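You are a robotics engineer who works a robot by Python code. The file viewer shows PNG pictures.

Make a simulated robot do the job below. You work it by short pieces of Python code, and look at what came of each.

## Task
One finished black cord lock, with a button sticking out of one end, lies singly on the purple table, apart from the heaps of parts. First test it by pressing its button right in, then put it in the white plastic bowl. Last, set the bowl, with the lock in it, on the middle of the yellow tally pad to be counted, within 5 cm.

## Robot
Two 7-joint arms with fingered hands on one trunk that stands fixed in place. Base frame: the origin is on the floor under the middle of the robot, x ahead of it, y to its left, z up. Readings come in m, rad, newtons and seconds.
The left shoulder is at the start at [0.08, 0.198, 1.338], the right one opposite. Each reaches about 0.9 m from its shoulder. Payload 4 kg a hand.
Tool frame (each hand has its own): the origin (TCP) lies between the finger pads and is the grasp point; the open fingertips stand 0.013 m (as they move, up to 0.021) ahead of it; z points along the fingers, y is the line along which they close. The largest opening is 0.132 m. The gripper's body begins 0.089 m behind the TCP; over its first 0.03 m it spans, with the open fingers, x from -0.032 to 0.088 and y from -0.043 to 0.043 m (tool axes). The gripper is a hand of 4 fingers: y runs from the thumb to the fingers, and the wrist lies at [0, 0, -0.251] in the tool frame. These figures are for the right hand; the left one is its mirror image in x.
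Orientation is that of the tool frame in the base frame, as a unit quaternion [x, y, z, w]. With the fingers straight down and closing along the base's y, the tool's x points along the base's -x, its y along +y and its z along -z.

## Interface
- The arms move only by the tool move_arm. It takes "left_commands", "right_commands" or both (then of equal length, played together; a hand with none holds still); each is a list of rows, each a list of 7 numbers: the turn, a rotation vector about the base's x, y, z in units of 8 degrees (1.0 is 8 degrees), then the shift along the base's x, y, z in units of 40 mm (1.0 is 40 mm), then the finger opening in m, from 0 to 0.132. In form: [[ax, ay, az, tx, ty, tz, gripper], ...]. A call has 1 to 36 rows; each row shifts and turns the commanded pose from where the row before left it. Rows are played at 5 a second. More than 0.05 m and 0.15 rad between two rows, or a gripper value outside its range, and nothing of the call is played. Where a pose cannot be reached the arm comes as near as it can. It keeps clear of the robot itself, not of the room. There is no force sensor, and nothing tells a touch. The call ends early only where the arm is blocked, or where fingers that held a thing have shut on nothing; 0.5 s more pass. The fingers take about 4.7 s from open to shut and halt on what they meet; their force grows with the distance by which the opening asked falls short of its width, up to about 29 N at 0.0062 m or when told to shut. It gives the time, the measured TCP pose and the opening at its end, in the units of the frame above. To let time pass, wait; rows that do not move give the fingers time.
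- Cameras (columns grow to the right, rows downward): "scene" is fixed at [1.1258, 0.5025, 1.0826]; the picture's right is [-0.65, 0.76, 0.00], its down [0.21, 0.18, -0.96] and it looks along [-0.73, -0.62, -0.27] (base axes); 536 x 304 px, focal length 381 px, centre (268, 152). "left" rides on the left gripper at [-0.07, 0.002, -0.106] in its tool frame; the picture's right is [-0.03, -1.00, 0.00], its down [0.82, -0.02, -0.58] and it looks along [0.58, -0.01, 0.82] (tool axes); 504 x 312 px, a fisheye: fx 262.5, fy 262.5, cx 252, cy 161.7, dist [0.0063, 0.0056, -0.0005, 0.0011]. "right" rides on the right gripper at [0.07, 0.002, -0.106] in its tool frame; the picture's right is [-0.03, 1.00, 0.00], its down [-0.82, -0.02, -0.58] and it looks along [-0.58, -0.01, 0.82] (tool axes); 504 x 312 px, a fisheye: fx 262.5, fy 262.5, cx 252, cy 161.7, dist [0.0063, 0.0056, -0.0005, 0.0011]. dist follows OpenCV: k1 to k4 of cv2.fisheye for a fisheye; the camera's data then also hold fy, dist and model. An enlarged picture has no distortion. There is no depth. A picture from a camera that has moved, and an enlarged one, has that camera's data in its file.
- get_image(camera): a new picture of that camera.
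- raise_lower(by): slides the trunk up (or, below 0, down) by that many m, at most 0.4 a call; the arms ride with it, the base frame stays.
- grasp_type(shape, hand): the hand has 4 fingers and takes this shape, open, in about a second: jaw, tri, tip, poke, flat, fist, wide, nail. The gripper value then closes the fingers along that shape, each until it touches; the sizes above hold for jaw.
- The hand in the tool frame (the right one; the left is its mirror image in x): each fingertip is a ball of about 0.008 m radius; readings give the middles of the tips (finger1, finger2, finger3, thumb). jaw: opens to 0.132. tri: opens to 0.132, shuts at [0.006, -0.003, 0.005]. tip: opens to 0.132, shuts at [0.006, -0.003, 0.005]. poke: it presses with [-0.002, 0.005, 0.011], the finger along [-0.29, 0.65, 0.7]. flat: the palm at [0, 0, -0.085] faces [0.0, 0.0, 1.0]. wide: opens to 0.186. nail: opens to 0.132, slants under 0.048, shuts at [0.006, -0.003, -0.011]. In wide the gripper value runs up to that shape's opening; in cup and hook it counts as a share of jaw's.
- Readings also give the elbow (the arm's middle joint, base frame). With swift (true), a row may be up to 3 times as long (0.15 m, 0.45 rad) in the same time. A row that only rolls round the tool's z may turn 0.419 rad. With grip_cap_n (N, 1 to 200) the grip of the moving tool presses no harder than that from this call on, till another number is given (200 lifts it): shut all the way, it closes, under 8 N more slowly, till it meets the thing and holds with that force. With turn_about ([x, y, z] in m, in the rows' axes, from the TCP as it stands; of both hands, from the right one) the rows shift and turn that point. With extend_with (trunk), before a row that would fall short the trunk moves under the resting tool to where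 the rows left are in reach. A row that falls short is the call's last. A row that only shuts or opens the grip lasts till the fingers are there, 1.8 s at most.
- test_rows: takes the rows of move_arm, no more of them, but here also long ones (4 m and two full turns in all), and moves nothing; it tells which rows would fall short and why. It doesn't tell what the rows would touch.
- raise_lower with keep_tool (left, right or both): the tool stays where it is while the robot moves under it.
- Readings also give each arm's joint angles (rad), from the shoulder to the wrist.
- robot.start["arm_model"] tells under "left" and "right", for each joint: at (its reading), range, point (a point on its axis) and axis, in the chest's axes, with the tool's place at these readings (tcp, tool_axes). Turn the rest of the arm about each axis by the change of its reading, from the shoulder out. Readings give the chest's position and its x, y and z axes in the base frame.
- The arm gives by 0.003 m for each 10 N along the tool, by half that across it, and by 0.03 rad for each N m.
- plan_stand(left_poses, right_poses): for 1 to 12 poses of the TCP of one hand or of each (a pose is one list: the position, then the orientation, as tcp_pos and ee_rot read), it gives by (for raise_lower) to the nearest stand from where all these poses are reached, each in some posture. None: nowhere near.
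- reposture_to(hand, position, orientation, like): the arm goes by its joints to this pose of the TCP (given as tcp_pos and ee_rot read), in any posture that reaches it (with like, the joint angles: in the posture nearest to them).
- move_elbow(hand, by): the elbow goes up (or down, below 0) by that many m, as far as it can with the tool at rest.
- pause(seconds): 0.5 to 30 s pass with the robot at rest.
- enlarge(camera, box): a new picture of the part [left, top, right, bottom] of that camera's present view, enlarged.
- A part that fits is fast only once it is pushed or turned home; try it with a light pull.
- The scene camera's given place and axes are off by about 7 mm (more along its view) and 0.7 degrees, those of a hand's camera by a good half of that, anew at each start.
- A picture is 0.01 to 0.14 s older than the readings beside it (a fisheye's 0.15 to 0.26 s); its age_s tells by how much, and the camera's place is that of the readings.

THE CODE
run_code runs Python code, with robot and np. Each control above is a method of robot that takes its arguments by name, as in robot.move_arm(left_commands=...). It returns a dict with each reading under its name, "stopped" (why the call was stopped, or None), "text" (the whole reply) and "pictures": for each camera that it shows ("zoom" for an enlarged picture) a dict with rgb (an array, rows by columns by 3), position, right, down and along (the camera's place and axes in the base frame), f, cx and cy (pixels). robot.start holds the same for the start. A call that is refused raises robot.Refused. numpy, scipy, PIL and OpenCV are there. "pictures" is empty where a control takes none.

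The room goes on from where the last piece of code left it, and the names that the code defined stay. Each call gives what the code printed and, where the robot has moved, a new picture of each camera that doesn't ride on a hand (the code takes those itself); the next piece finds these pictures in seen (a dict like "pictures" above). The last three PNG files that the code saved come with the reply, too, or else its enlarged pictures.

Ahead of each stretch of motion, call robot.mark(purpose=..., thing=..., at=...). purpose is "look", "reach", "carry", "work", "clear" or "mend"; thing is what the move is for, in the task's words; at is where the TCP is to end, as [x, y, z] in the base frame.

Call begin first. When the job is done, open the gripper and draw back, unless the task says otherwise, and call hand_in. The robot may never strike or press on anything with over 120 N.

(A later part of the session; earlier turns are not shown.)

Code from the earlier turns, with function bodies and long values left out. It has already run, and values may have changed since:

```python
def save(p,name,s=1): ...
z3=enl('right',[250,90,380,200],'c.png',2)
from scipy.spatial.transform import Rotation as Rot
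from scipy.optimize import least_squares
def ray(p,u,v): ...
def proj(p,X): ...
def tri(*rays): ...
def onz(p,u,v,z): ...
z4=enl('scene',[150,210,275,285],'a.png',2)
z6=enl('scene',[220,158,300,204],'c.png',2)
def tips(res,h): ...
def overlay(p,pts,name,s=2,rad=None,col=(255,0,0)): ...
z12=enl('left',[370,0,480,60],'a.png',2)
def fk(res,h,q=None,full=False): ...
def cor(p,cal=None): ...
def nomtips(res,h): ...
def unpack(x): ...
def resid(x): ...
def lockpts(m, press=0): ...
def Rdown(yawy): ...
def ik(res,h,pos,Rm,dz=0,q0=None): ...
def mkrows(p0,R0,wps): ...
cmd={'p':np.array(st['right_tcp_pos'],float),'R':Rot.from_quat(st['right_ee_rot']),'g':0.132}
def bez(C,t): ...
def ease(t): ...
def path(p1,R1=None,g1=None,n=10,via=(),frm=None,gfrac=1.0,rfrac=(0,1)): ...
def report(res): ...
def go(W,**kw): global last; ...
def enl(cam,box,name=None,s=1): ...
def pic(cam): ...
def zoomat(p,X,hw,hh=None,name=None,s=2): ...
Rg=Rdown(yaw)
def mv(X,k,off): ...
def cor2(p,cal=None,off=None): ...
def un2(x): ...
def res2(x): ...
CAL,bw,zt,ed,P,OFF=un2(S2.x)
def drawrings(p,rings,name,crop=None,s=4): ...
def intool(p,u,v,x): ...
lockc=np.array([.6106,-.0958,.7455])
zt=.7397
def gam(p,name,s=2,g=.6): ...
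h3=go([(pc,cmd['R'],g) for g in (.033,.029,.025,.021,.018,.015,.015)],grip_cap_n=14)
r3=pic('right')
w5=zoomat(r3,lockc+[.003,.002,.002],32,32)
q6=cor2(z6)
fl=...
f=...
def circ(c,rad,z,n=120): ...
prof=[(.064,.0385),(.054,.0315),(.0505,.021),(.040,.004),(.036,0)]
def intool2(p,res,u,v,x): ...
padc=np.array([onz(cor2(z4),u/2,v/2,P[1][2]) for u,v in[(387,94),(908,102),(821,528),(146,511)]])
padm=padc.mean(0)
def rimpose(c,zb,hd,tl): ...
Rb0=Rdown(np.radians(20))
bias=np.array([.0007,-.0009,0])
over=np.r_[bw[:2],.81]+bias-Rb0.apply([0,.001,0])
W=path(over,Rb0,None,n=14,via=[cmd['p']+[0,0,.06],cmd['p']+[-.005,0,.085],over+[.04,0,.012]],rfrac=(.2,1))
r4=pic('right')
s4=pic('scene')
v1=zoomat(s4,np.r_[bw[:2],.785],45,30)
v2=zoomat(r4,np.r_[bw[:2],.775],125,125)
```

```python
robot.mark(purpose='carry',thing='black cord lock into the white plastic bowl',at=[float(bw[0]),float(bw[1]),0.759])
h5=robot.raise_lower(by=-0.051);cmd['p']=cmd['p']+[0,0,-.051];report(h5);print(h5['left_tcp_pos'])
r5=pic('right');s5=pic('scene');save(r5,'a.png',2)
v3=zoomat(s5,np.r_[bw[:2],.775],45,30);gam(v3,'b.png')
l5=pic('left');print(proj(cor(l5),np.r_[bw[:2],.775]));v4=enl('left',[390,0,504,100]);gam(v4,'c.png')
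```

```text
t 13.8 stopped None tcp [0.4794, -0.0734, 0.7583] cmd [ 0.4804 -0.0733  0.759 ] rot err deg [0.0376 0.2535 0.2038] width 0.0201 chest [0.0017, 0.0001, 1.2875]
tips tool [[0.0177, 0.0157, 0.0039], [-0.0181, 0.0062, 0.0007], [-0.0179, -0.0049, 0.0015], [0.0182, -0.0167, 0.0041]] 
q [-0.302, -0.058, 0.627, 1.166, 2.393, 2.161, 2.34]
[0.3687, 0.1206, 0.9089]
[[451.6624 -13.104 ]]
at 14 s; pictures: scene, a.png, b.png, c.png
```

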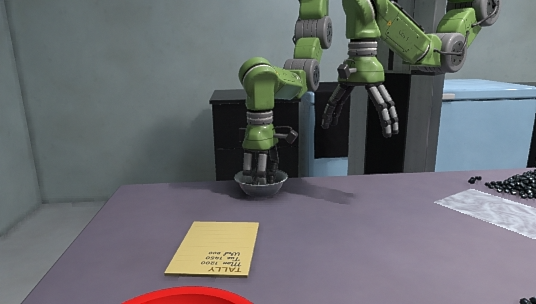

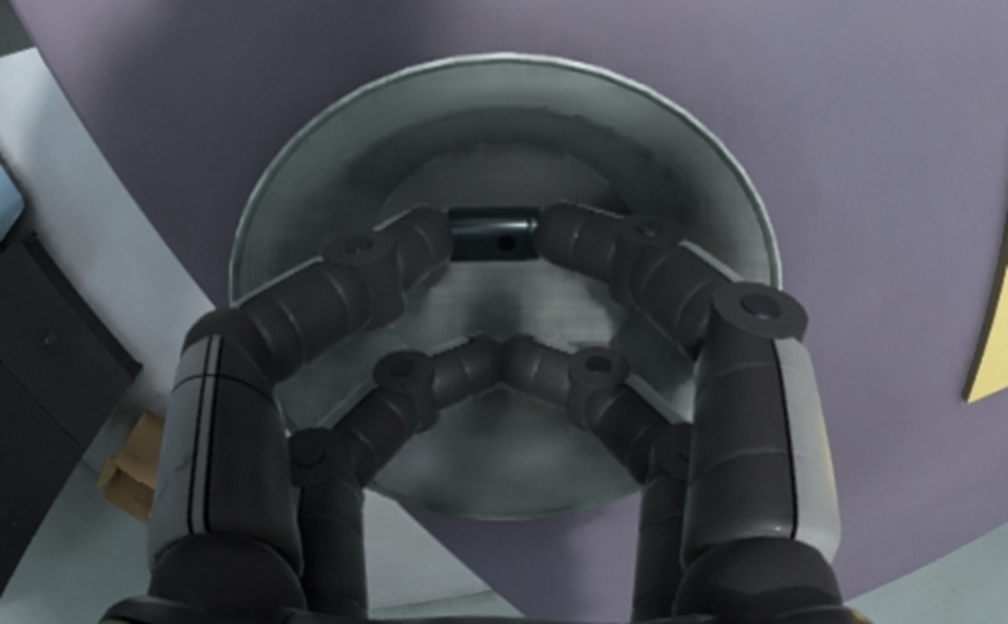

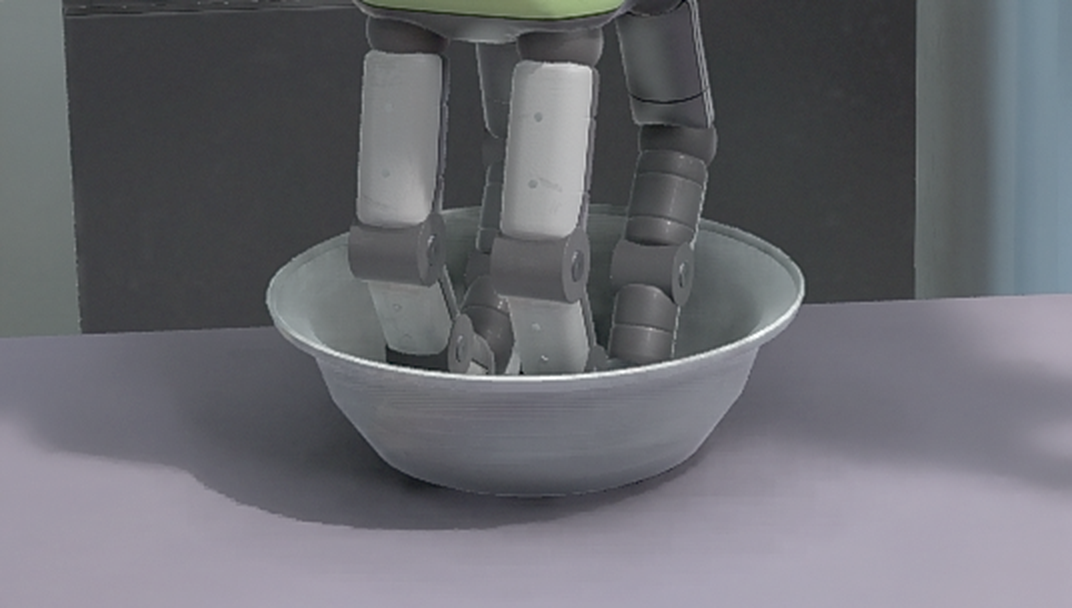

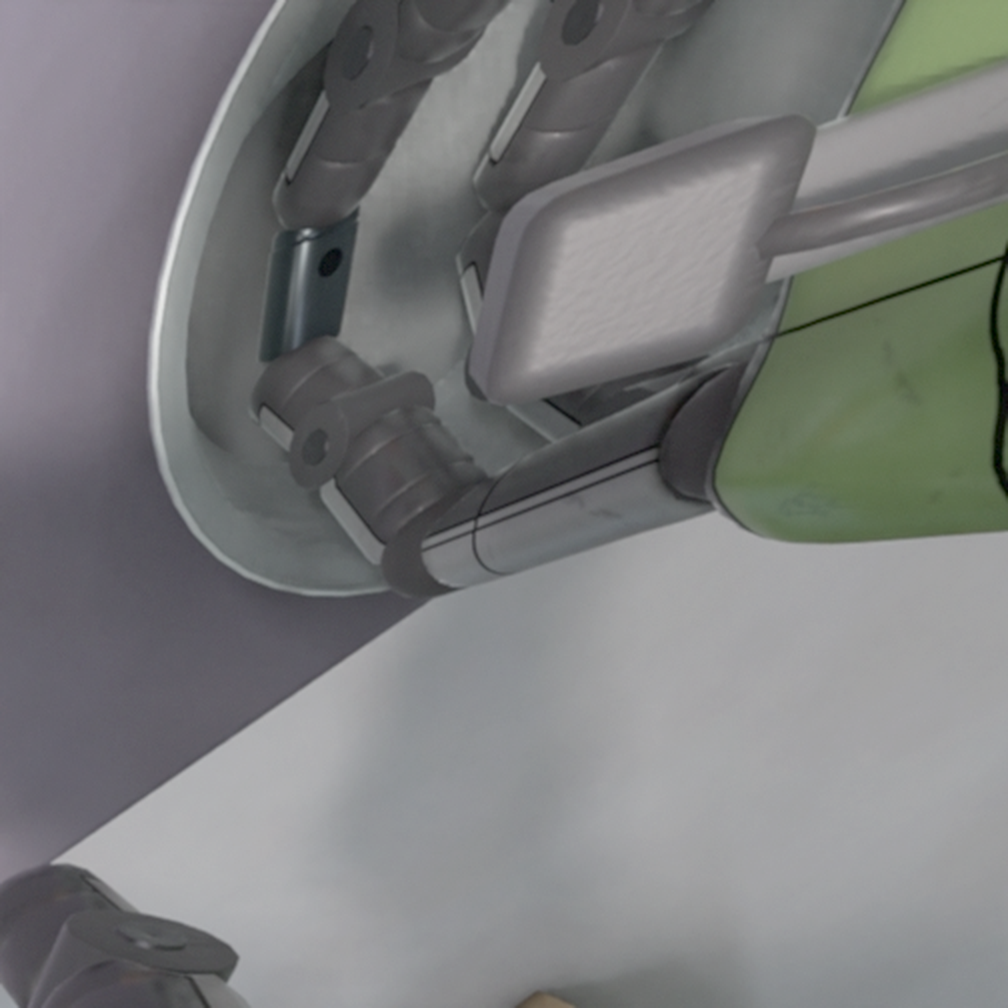

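```python
robot.mark(purpose='clear',thing='black cord lock',at=[float(bw[0]),float(bw[1]),0.759])
h6=go([(cmd['p'],cmd['R'],g) for g in (.024,.028,.032)])
r6=pic('right');s6=pic('scene');gam(r6,'a.png')
v5=zoomat(s6,np.r_[bw[:2],.775],45,30);gam(v5,'b.png')
v6=enl('right',[185,55,315,185]);gam(v6,'c.png')
```

```text
t 15.5 stopped None tcp [0.4798, -0.0738, 0.758] cmd [ 0.4804 -0.0733  0.759 ] rot err deg [0.0376 0.2535 0.2038] width 0.0304 chest [0.002, 0.0002, 1.2875]
tips tool [[0.0175, 0.0212, 0.005], [-0.0174, 0.0226, 0.0037], [-0.0178, -0.0195, 0.0042], [0.0182, -0.023, 0.0047]] 
q [-0.302, -0.058, 0.627, 1.166, 2.391, 2.161, 2.339]
at 16 s; pictures: scene, a.png, b.png, c.png
```

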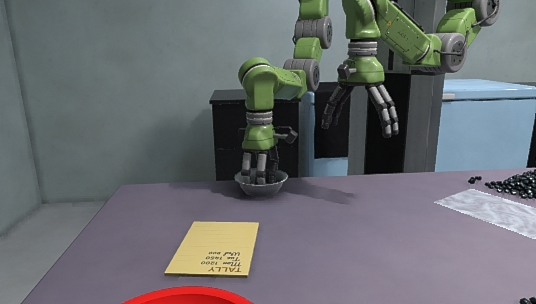

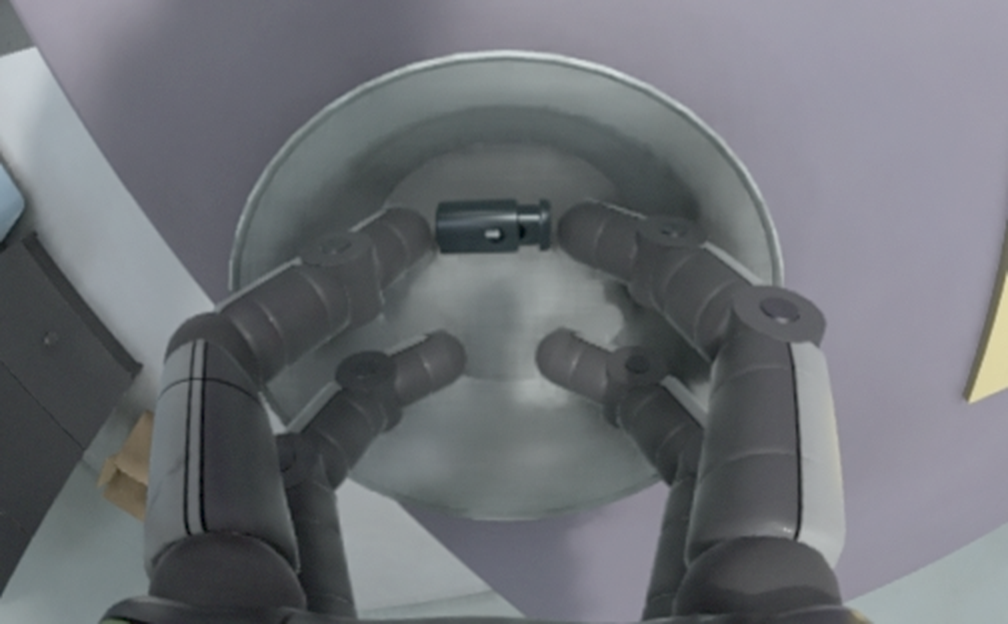

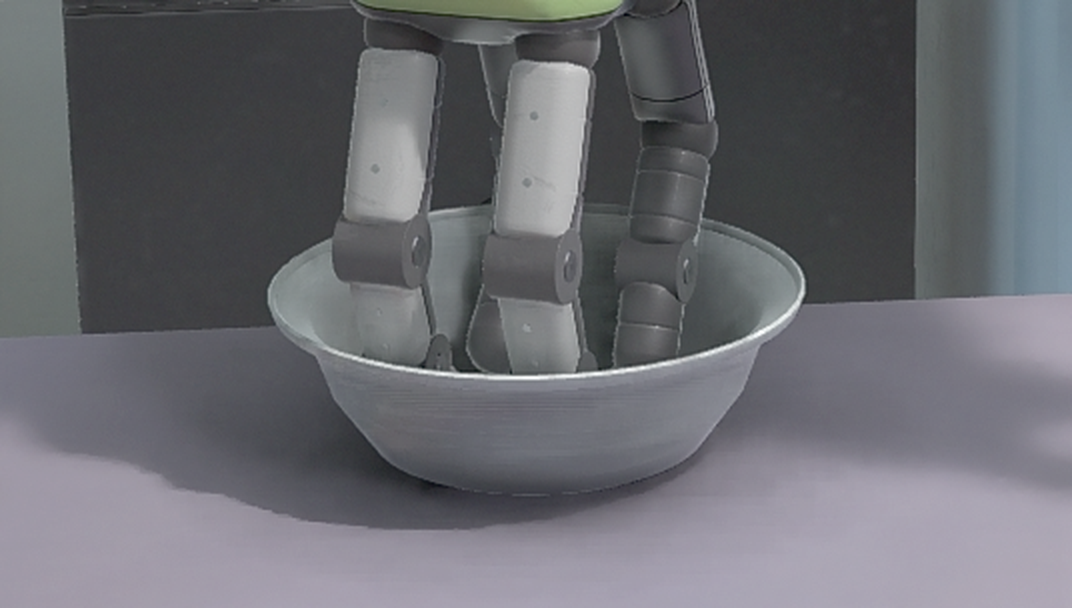

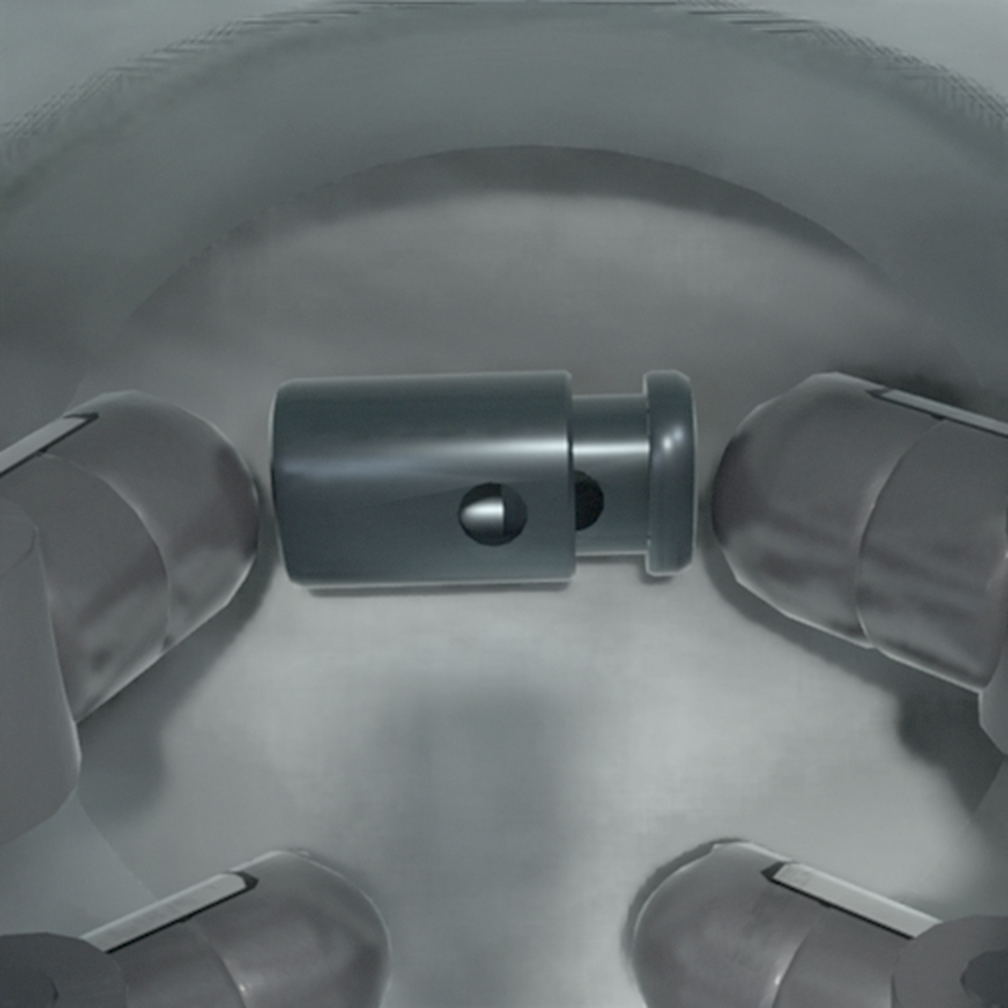

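```python
bc=bw[:2]+[-.0003,.0003]
def rimpose(c,zb,hd=20,tl=20):
    d=np.array([np.cos(np.radians(hd)),np.sin(np.radians(hd)),0])
    Rb=Rot.from_rotvec(np.cross([0,0,-1],d)*np.radians(tl))*Rdown(np.radians(hd))
    return np.r_[c[:2],zb+.024]-.0484*d-Rb.apply([0,0,.0045])+bias,Rb
wall=np.array([(0,.002),(.036,.002),(.041,.005),(.05,.019),(.054,.031),(.063,.038)])
wallp=np.vstack([np.linspace(wall[i],wall[i+1],30) for i in range(len(wall)-1)])
def fingerpts(g):
    y=g/2+.007;out=[]
    for x,s,th in((.018,1,0),(-.018,1,0),(-.018,-1,0),(.018,-1,1)):
        t=np.array([x,s*y,.005]);d=np.array([x,s*((.027+(y-.0167)*.65) if th else (.033+(y-.0157)*.69)),-.018 if th else -.014]);p=np.array([x,s*(.0442+(y-.0157)*.4),-.046])
        out.append(np.vstack([np.linspace(t,d,8),np.linspace(d,p,8)]))
    return out
def clear(W,c,zb,lk):
    for p,R,g in W:
        o=[];lo=1;dl=1
        for F in fingerpts(g):
            X=R.apply(F)+p-bias;rz=np.stack([np.linalg.norm(X[:,:2]-c[:2],axis=1),X[:,2]-zb],1)
            o.append(np.linalg.norm(rz[:,None]-wallp,axis=2).min()-.0095);lo=min(lo,rz[:,1].min()-.0095);dl=min(dl,np.linalg.norm(X[:,None]-lk,axis=2).min()-.008)
        print(p,np.round(np.array(o)*1000,1),'floor',round(lo*1000,1),'lock',round(dl*1000,1))
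lk=np.array([[.018+a,b,.009+c] for a in(-.005,0,.005) for b in np.linspace(-.0147,.013,8) for c in(-.005,0,.005)])
lk=Rb0.apply(lk)+cmd['p']-bias
pg,Rb=rimpose(bc,zt)
W=path(pg,Rb,None,n=14,via=[cmd['p']+[0,0,.055],pg-Rb.apply([0,0,.065])],rfrac=(.2,.85))
W=[(p,R,.032 if i<3 else .036) for i,(p,R,g) in enumerate(W)]
clear(W,bc,zt,lk)
W2=[(*rimpose(bc,zt+.04),.0),(*rimpose(padm,zt+.04),.0),(*rimpose(padm,zt+.003),.0)]
print(robot.test_rows(right_commands=mkrows(cmd['p'],cmd['R'],W+W2))['text']);print(ik(h6,'right',*rimpose(padm,zt+.006)))
```

```text
[ 0.4803 -0.0733  0.7605] [3.9 3.6 2.1 4.3] floor 6.3 lock 0.3
[ 0.4801 -0.0734  0.7648] [5.9 5.6 4.  8. ] floor 10.6 lock 1.8
[ 0.4791 -0.0738  0.7716] [10.6 10.3  7.1 11. ] floor 17.4 lock 6.5
[ 0.4766 -0.0747  0.7804] [16.5 16.2  8.7 10.3] floor 25.8 lock 14.3
[ 0.4716 -0.0764  0.7901] [25.  24.5 10.2 10.4] floor 34.7 lock 23.4
[ 0.4639 -0.0792  0.7992] [34.  33.6 11.8 11.9] floor 42.6 lock 33.6
[ 0.4534 -0.0829  0.8058] [39.8 39.5 10.9 11. ] floor 47.8 lock 41.7
[ 0.4415 -0.0872  0.807 ] [37.7 37.6 10.3 10.3] floor 47.7 lock 44.5
[ 0.4324 -0.0904  0.7999] [28.6 28.6  7.9  7.9] floor 39.3 lock 40.0
[ 0.4301 -0.0912  0.7893] [19.9 19.9  6.1  6.1] floor 27.6 lock 31.6
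[ 0.4308 -0.0909  0.7801] [14.9 14.9  8.4  8.4] floor 17.9 lock 23.4
[ 0.4324 -0.0904  0.7734] [13.4 13.4 12.1 11.2] floor 11.0 lock 16.8
[ 0.4336 -0.0899  0.7693] [13.1 13.1 14.5 12.7] floor 6.9 lock 12.6
[ 0.4341 -0.0897  0.7679] [13.  13.  14.5 13.2] floor 5.5 lock 11.1
every row is in reach
right fingertips at the last pose, as now bent (base frame): [[0.7, 0.054, 0.774], [0.712, 0.02, 0.775], [0.675, 0.007, 0.761], [0.66, 0.04, 0.759]]
(array([-0.3595,  0.719 ,  0.1265,  0.6257,  2.7664,  1.3228,  2.7818]), np.float64(0.0002229356164018565), np.float64(2.1388398586028433e-05))
at 16 s; pictures: scene
```

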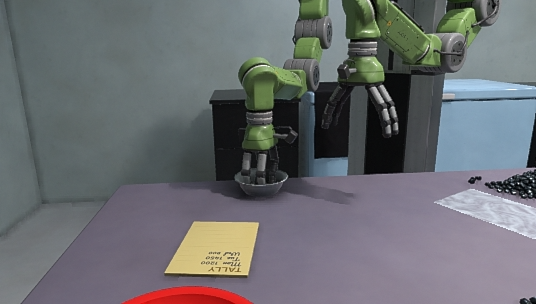

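```python
robot.mark(purpose='reach',thing='white plastic bowl',at=[float(v) for v in pg])
h7=go(W)
r7=pic('right');s7=pic('scene');drawrings(r7,[circ(bc,.064,bw[2],240),circ(bc,.0387,.7425,240)],'a.png',s=2)
v7=zoomat(s7,np.r_[bw[:2],.775],45,30);gam(v7,'b.png')
v8=enl('left',[390,0,504,100]);gam(v8,'c.png')
```

```text
t 18.6 stopped None tcp [0.4321, -0.0891, 0.7681] cmd [ 0.4341 -0.0897  0.7679] rot err deg [-0.026   0.0557  0.2629] width 0.0353 chest [0.0014, -0.0001, 1.2874]
tips tool [[0.018, 0.0255, 0.0072], [-0.018, 0.0255, 0.0047], [-0.0175, -0.0269, 0.006], [0.0171, -0.0257, 0.0046]] 
q [-0.281, -0.466, 0.564, 1.693, 2.632, 1.738, 2.538]
at 19 s; pictures: scene, a.png, b.png, c.png
```

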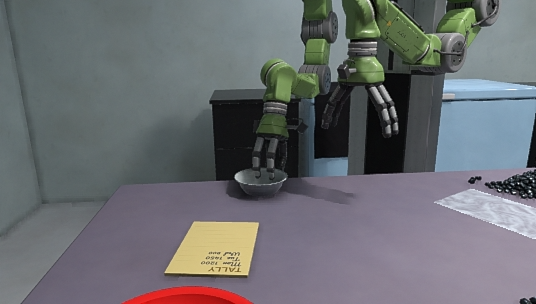

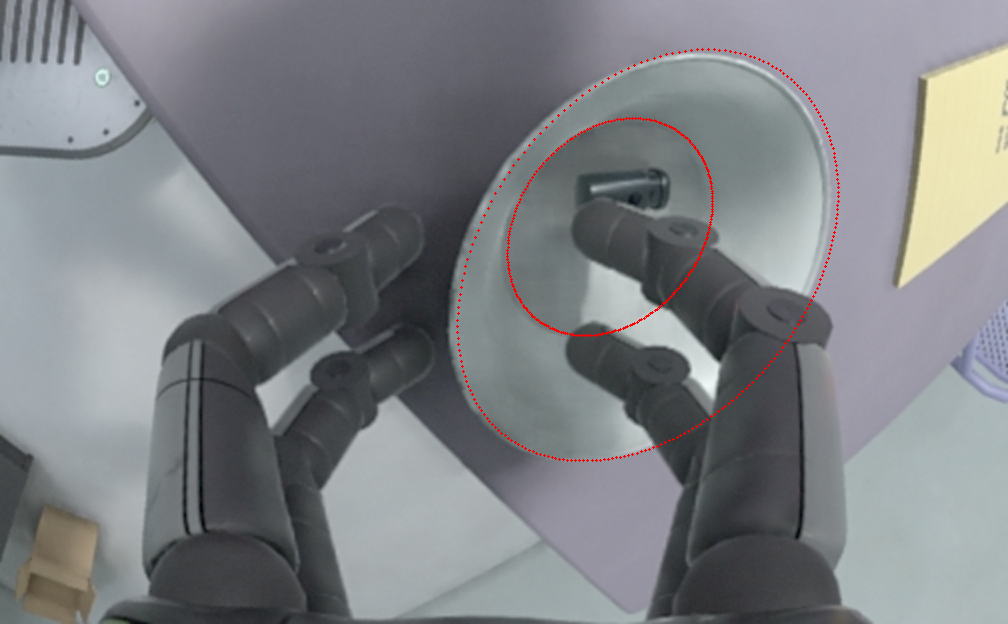

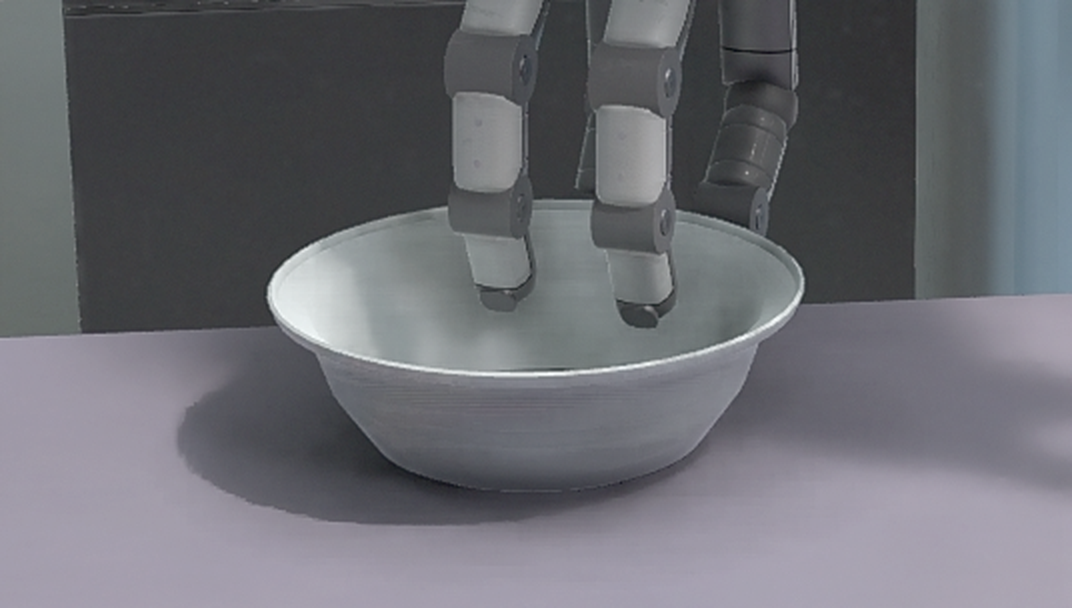

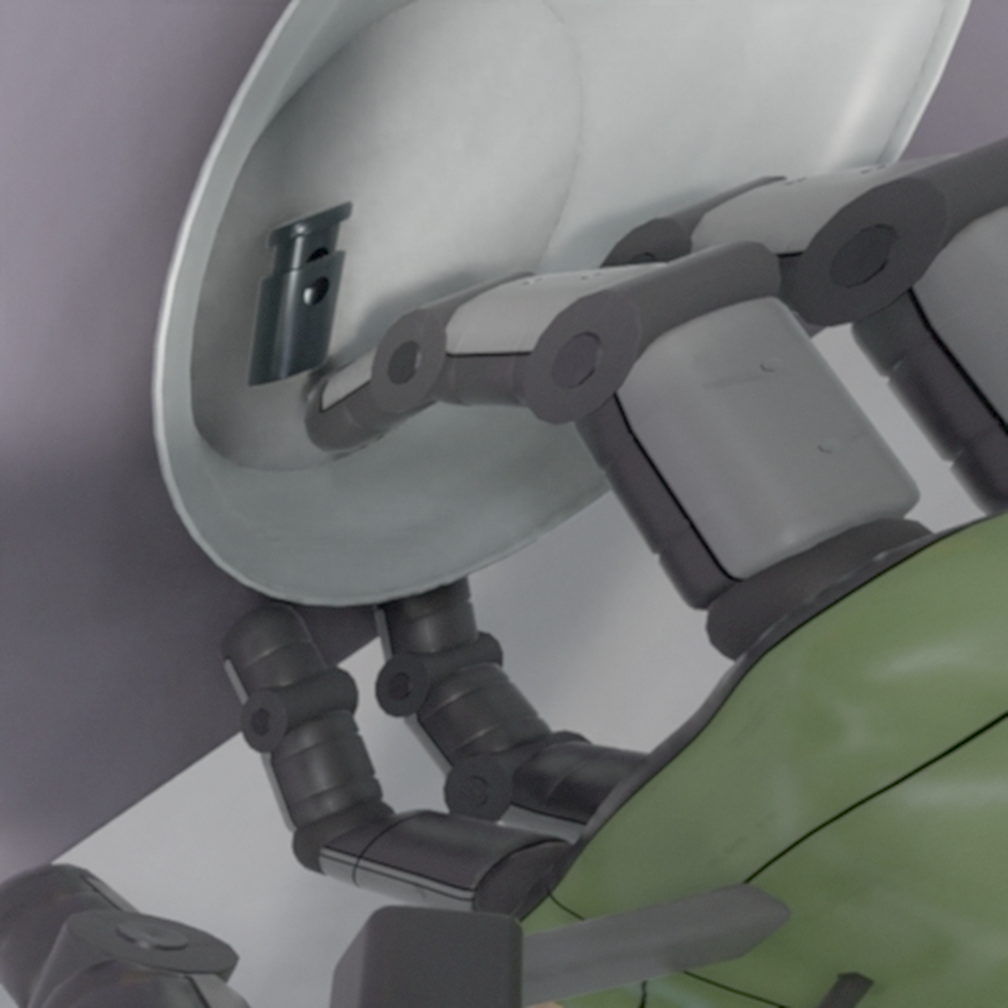

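```python
robot.mark(purpose='reach',thing='white plastic bowl',at=[float(v) for v in pg])
h8=go(path(cmd['p']+[-.0007,-.0003,0],None,0.0,n=7),grip_cap_n=16)
r8=pic('right');s8=pic('scene');drawrings(r8,[circ(bc,.064,bw[2],240),circ(bc,.0387,.7425,240)],'a.png',s=2)
v9=zoomat(s8,np.r_[bw[:2],.775],45,30);gam(v9,'b.png')
v10=enl('left',[390,0,504,100]);gam(v10,'c.png')
```

```text
t 21.4 stopped None tcp [0.4319, -0.089, 0.7686] cmd [ 0.4334 -0.09    0.7679] rot err deg [-0.026   0.0557  0.2629] width 0.0096 chest [0.0013, -0.0001, 1.2875]
tips tool [[0.0182, 0.0058, 0.0033], [-0.0188, 0.0067, 0.003], [-0.0179, -0.0074, 0.0029], [0.0197, -0.0082, 0.0028]] 
q [-0.281, -0.468, 0.564, 1.695, 2.632, 1.738, 2.538]
at 21 s; pictures: scene, a.png, b.png, c.png
```

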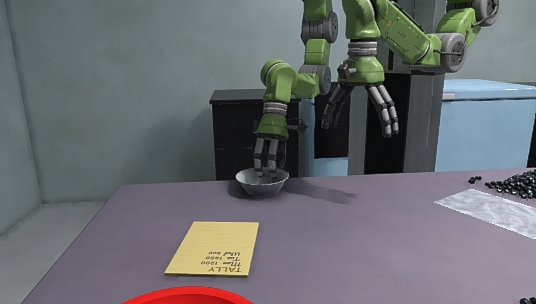

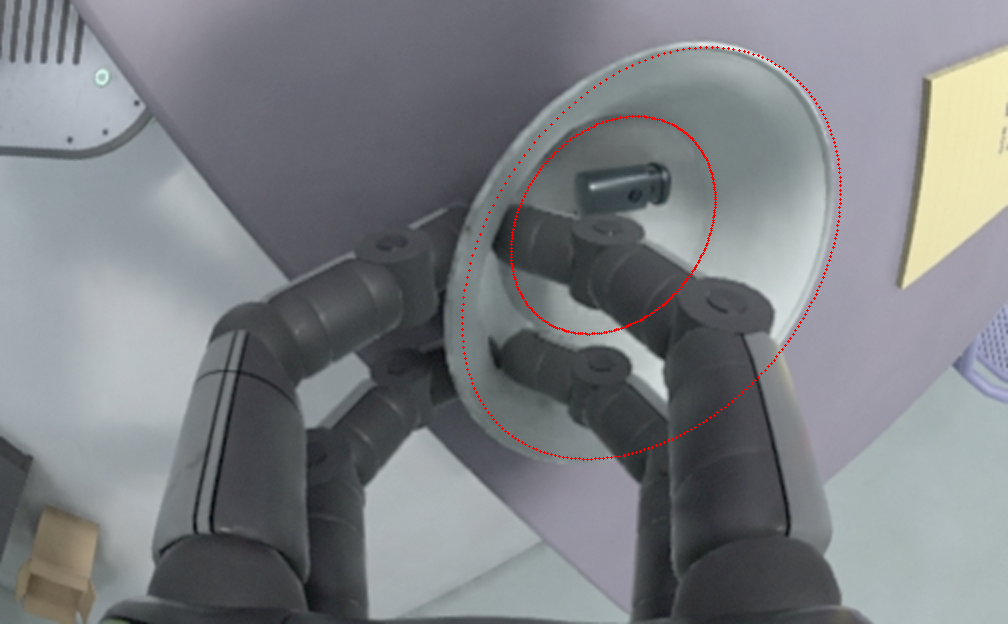

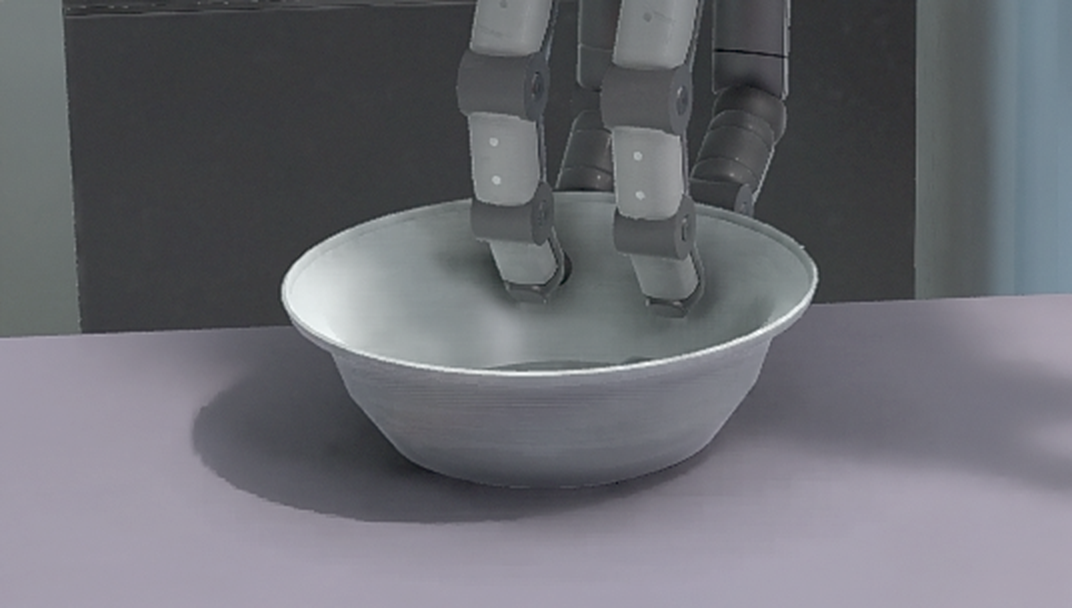

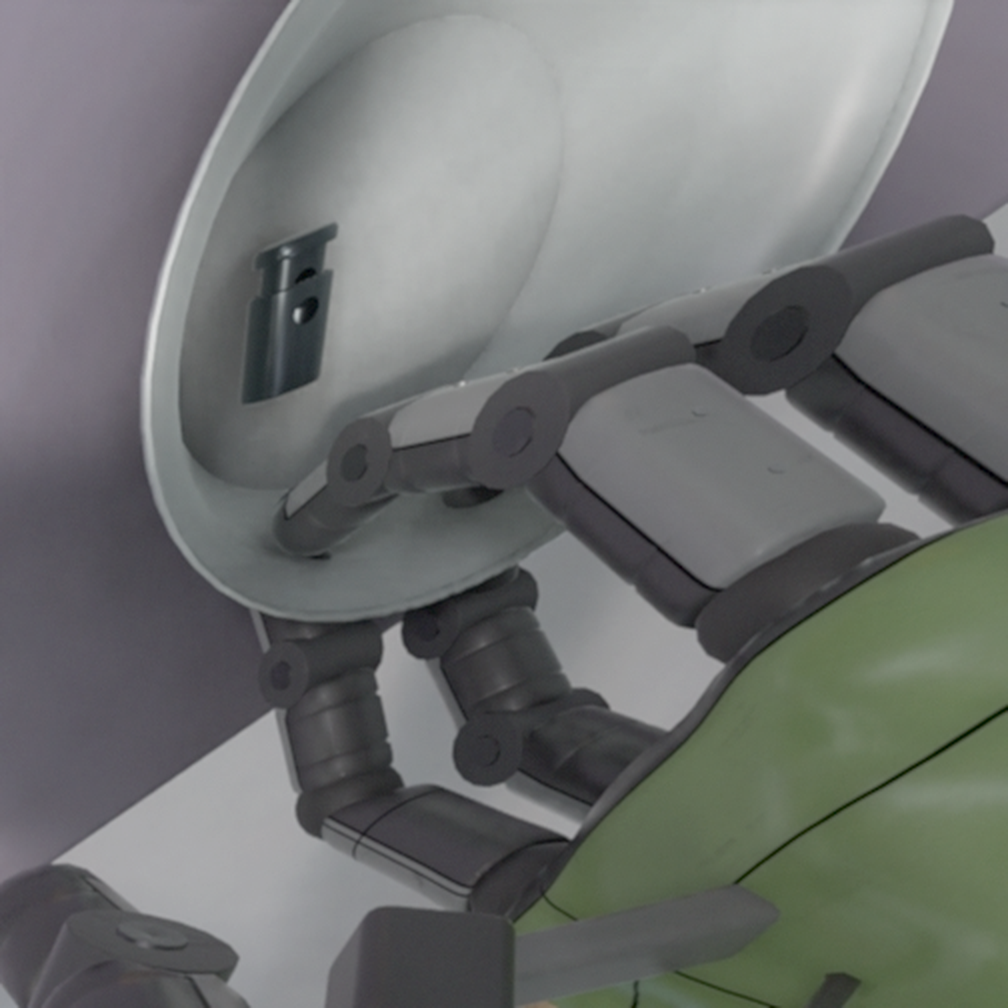

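```python
def fitrim(obs,x0):
    def f(x):
        n=np.array([x[3],x[4],1.]);n/=np.linalg.norm(n);R=[]
        for p,pts in obs:
            q=cor2(p)
            for u,v in pts:
                o,d=ray(q,u/2,v/2);X=o+d*((x[:3]-o)@n)/(d@n);R.append((np.linalg.norm(X-x[:3])-.0642)*abs(d@n)**.5)
        return R
    s=least_squares(f,x0);return s.x,np.abs(s.fun).max()
bx,e=fitrim([(v9,[(282,293),(817,275),(550,377),(590,192),(400,214),(750,216)]),(r8,[(700,41),(836,195),(444,320),(520,137),(560,462),(470,400)])],[.478,-.072,.779,0,0]);print(bx,e)
pgr=cmd['p'].copy()
pdest=pgr+np.r_[padm[:2]-bx[:2],.006]
print(pdest)
robot.mark(purpose='carry',thing='white plastic bowl with the lock onto the yellow tally pad',at=[float(v) for v in pdest])
h9=go(path(pgr+[.012,.002,.035],n=6,via=[pgr+[0,0,.025]]))
r9=pic('right');s9=pic('scene');gam(r9,'a.png')
v11=zoomat(s9,np.r_[bw[:2],.785],45,30);gam(v11,'b.png')
```

```text
[ 0.4761 -0.0713  0.7797  0.0234 -0.0037] 0.0008944142629064126
[0.6894 0.0284 0.7739]
t 23.0 stopped None tcp [0.4444, -0.089, 0.8036] cmd [ 0.4454 -0.088   0.8029] rot err deg [-0.107   0.1367  0.1589] width 0.0096 chest [0.0014, -0.0001, 1.2875]
tips tool [[0.0182, 0.0058, 0.0033], [-0.0188, 0.0067, 0.003], [-0.0179, -0.0074, 0.0029], [0.0197, -0.0082, 0.0028]] 
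q [-0.279, -0.45, 0.639, 1.707, 2.567, 1.88, 2.471]
at 23 s; pictures: scene, a.png, b.png
```

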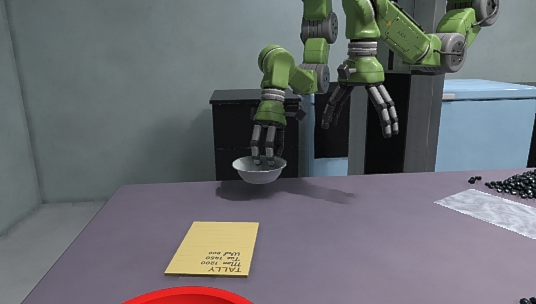

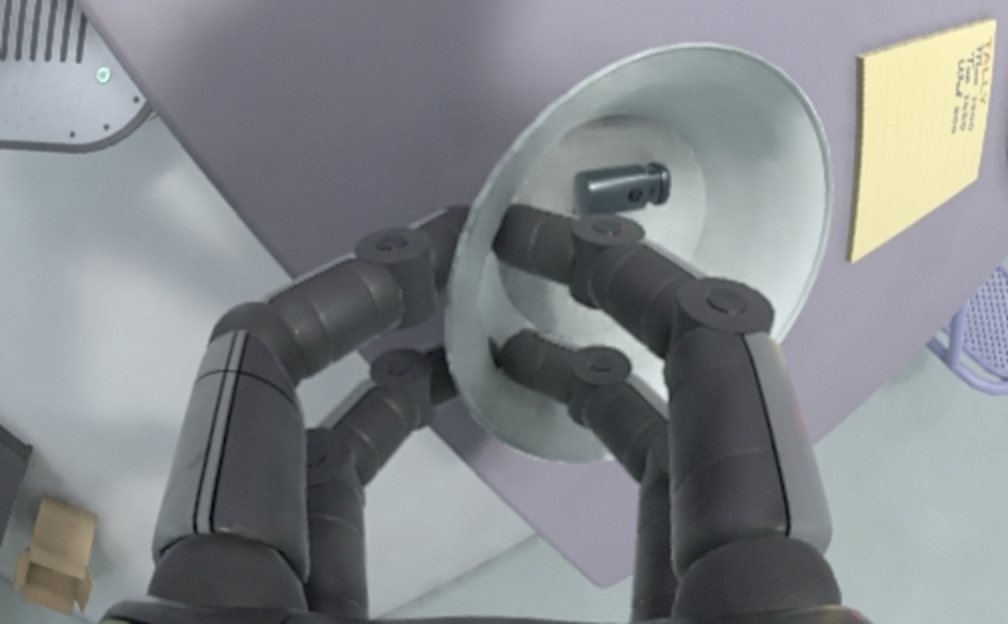

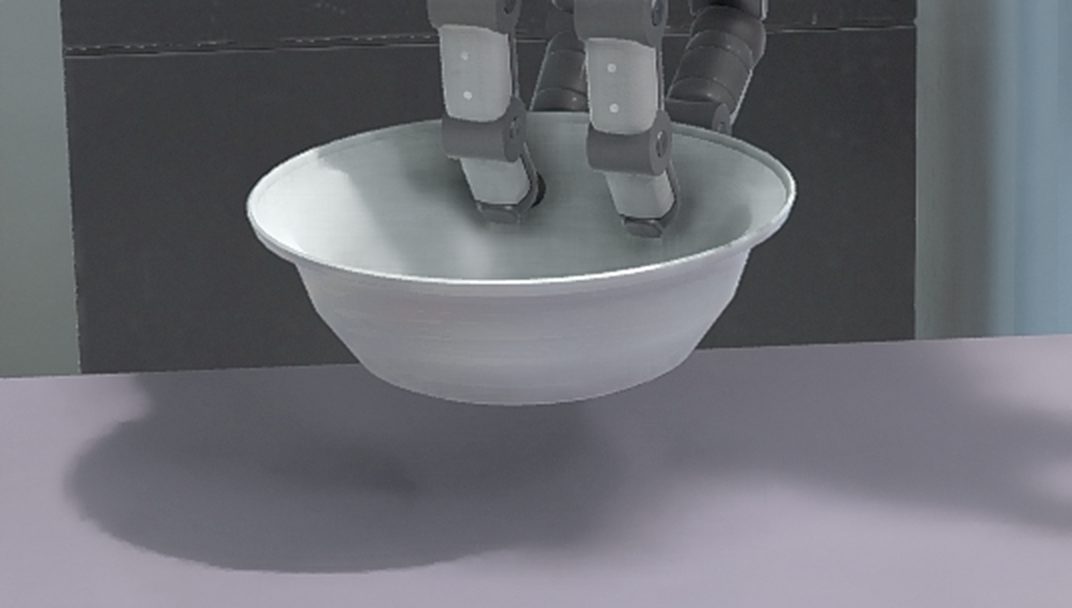

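```python
W=path(pdest+[0,0,-.0005],n=18,via=[cmd['p']+[.08,.015,.015],pdest+[-.01,-.004,.04],pdest+[0,0,.035]])
print(np.array([w[0] for w in W]))
t=robot.test_rows(right_commands=mkrows(cmd['p'],cmd['R'],W))['text'];print(t)
assert t.startswith('every row')
robot.mark(purpose='carry',thing='white plastic bowl with the lock onto the yellow tally pad',at=[float(v) for v in pdest])
h10=go(W)
r10=pic('right');s10=pic('scene');gam(r10,'a.png')
v12=enl('scene',[150,195,275,285]);gam(v12,'b.png',g=.8)
```

```text
[[ 0.4475 -0.0876  0.8033]
 [ 0.4538 -0.0862  0.8044]
 [ 0.4641 -0.0834  0.8059]
 [ 0.4778 -0.0789  0.8075]
 [ 0.4946 -0.0726  0.8091]
 [ 0.5137 -0.0646  0.8105]
 [ 0.5346 -0.0551  0.8115]
 [ 0.5567 -0.0444  0.8122]
 [ 0.5792 -0.0329  0.8123]
 [ 0.6015 -0.021   0.812 ]
 [ 0.623  -0.0093  0.8109]
 [ 0.643   0.0019  0.809 ]
 [ 0.6609  0.0121  0.8059]
 [ 0.6757  0.0207  0.8008]
 [ 0.6857  0.0264  0.7922]
 [ 0.6889  0.0282  0.7822]
 [ 0.6894  0.0284  0.7756]
 [ 0.6894  0.0284  0.7734]]
every row is in reach
right fingertips at the last pose, as now bent (base frame): [[0.688, 0.048, 0.773], [0.702, 0.014, 0.773], [0.689, 0.01, 0.768], [0.676, 0.044, 0.768]]
t 27.1 stopped None tcp [0.6878, 0.0293, 0.7729] cmd [0.6894 0.0284 0.7734] rot err deg [-0.026   0.0557  0.2629] width 0.0093 chest [0.0025, 0.0007, 1.2862]
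tips tool [[0.0182, 0.0058, 0.0033], [-0.0188, 0.0067, 0.003], [-0.0179, -0.0074, 0.0029], [0.0197, -0.0082, 0.0028]] 
q [-0.36, 0.731, 0.11, 0.634, 2.766, 1.326, 2.777]
at 27 s; pictures: scene, a.png, b.png
```

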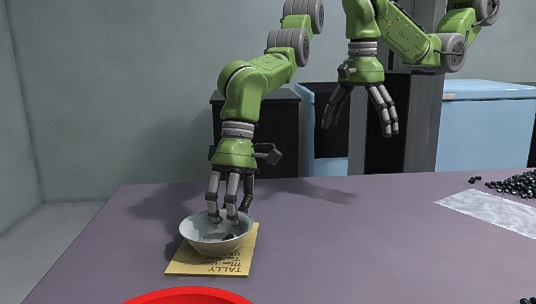

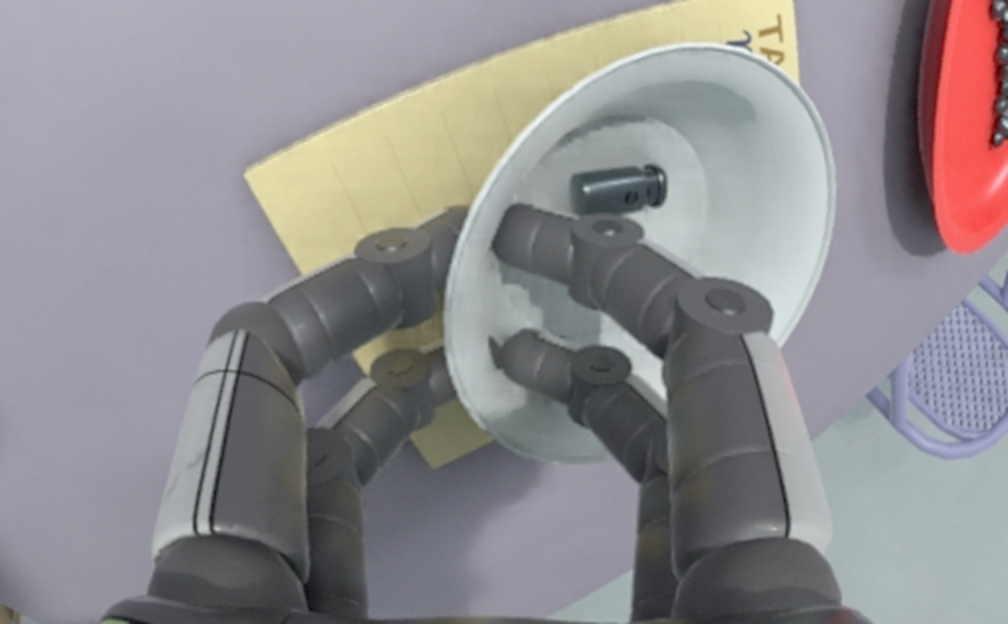

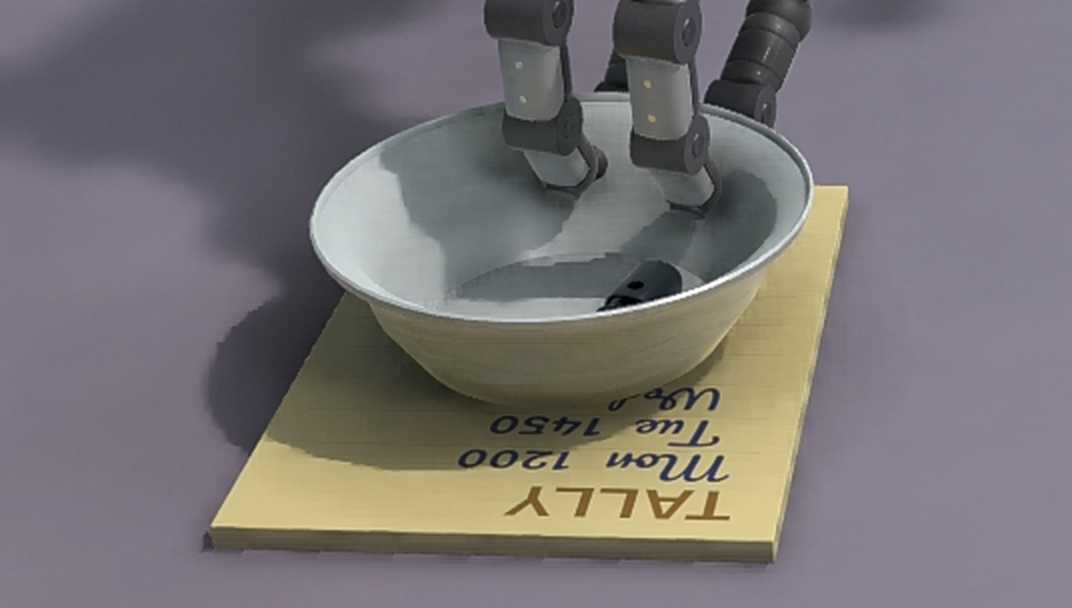

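```python
pend=np.array([.60,-.03,.90])
f0=dict(cmd);f0['g']=.038
Wb=path(pend,n=13,via=[cmd['p']-Rb.apply([0,0,.09])],frm=f0)
Wb=[(p,R,.038 if i<5 else .038+.005*(i-4)) for i,(p,R,g) in enumerate(Wb)]
clear(Wb[:7],padm,zt+.006,lk+np.r_[padm[:2]-bc,.006])
W=[(cmd['p'],cmd['R'],.038),(cmd['p'],cmd['R'],.038)]+Wb
t=robot.test_rows(right_commands=mkrows(cmd['p'],cmd['R'],W))['text'];assert t.startswith('every row'),t
robot.mark(purpose='clear',thing='white plastic bowl',at=[float(v) for v in pend])
h11=go(W)
r11=pic('right');s11=pic('scene');save(r11,'a.png',2)
v13=enl('scene',[150,195,275,285]);gam(v13,'b.png',g=.8)
v14=zoomat(r11,padm+[0,0,.015],95,95,'c.png')
```

```text
[0.6886 0.0281 0.7757] [17.2 14.9 13.3 10.8] floor 7.0 lock 11.9
[0.6861 0.0271 0.7825] [17.4 15.2 10.   8.9] floor 13.7 lock 19.2
[0.6819 0.0253 0.7932] [20.1 18.5  8.2  7.2] floor 24.4 lock 30.8
[0.6759 0.0224 0.8069] [27.2 25.5 16.3 15.1] floor 38.1 lock 46.0
[0.6679 0.018  0.8226] [36.7 35.6 32.  30.8] floor 53.8 lock 63.9
[0.6583 0.0122 0.8389] [51.4 50.9 52.4 50.8] floor 69.3 lock 83.1
[0.6472 0.005  0.8546] [67.3 67.6 73.7 71.7] floor 84.1 lock 102.6
t 31.5 stopped None tcp [0.597, -0.0303, 0.8999] cmd [ 0.6  -0.03  0.9 ] rot err deg [-0.026   0.0557  0.2629] width 0.0782 chest [0.002, 0.0003, 1.2862]
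tips tool [[0.0173, 0.0474, 0.0059], [-0.0176, 0.0458, 0.0064], [-0.0178, -0.0461, 0.0056], [0.0189, -0.0465, 0.0061]] 
q [-0.304, 0.138, 0.668, 1.236, 2.447, 2.089, 2.388]
at 31 s; pictures: scene, a.png, b.png, c.png
```

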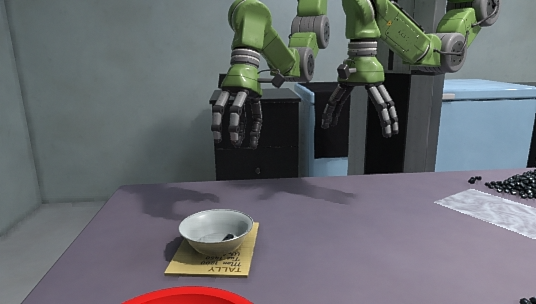

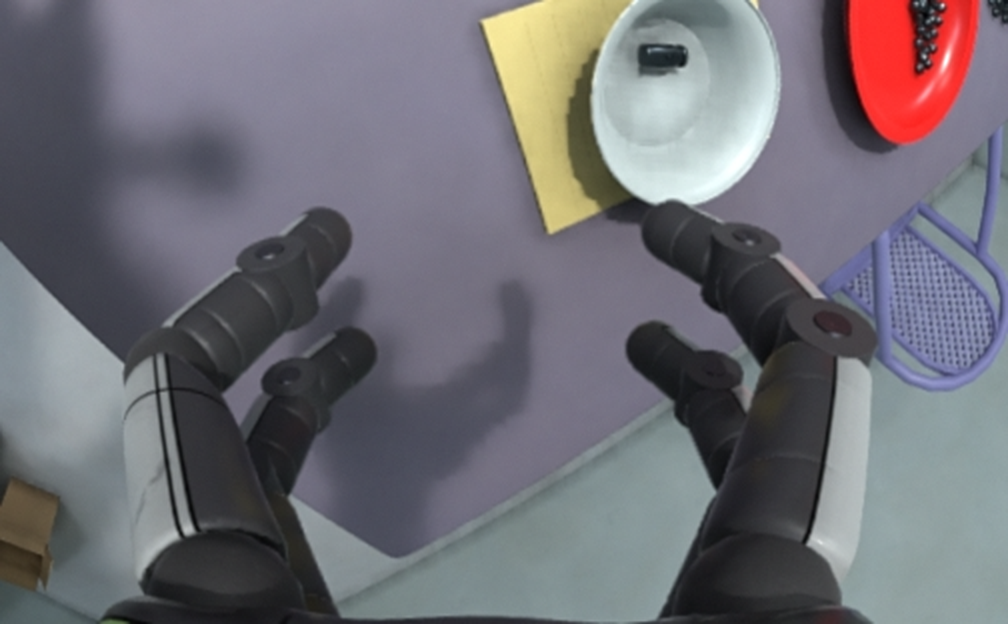

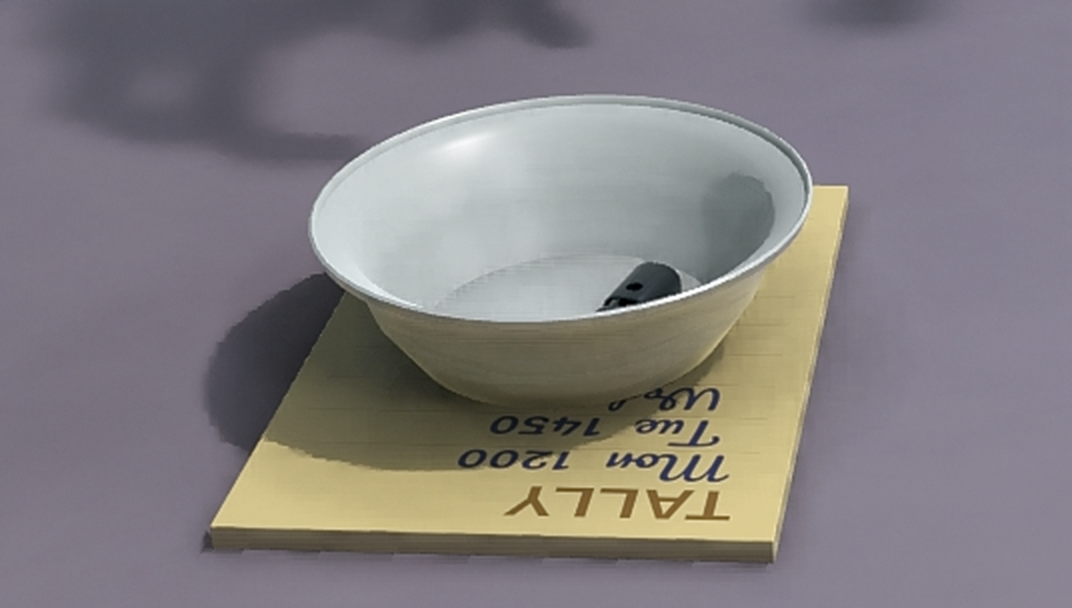

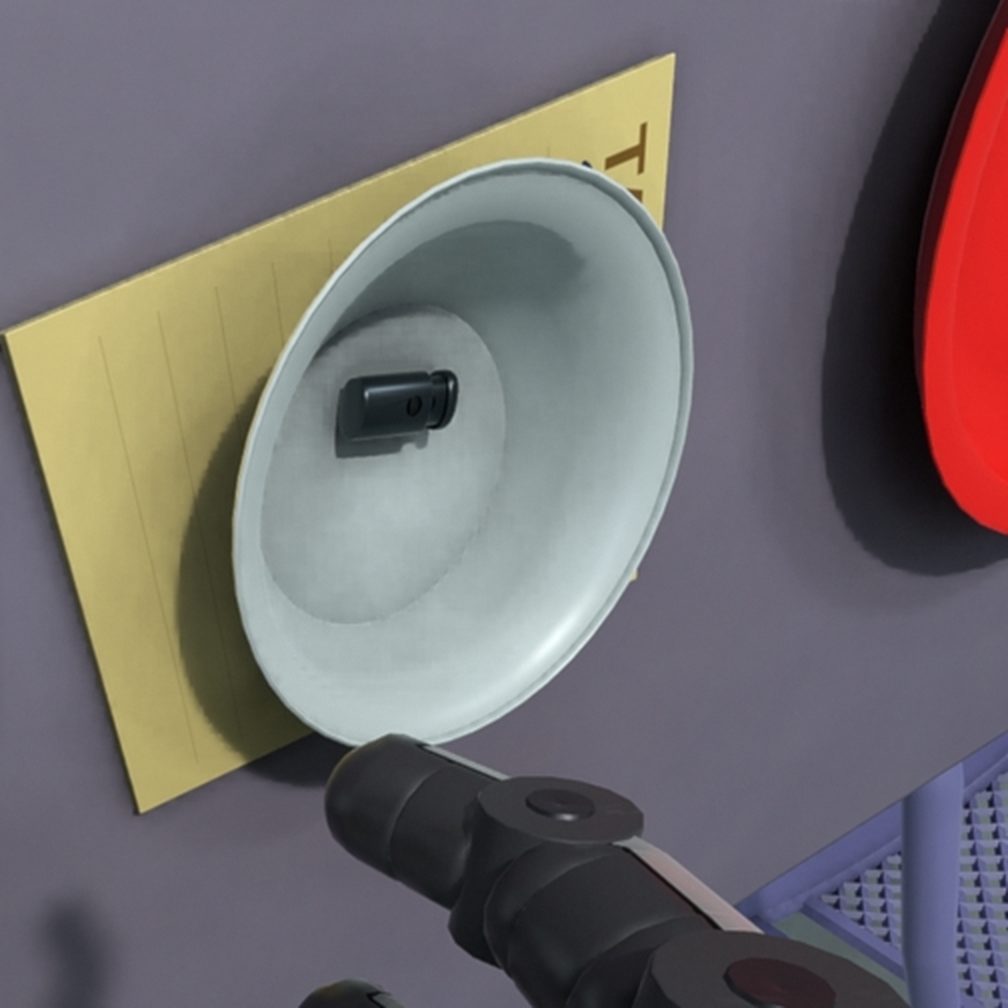

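```python
bf,e=fitrim([(v13,[(309,232),(813,188),(595,95),(530,324),(400,130),(760,267)]),(v14,[(540,157),(693,365),(232,555),(300,725),(620,600),(350,255)])],[.73,.047,.785,0,0])
pc2=np.array([onz(cor2(v14),u/2,v/2,padm[2]) for u,v in[(140,813),(6,335),(675,53),(636,579)]])
print('bowl',bf,e,'pad',pc2.mean(0),'offset',np.linalg.norm(bf[:2]-pc2.mean(0)[:2]),'pad corner shifts',np.linalg.norm(pc2-padc,axis=1))
```

```text
bowl [ 0.7326  0.0459  0.7849 -0.0095  0.0145] 0.0014967254219990778 pad [0.734  0.0445 0.7458] offset 0.0020239477834788676 pad corner shifts [0.0033 0.0029 0.0032 0.0036]
at 31 s; pictures: none, as the robot has not moved
```

Request:
hand_in()

```text
Handed in.
```

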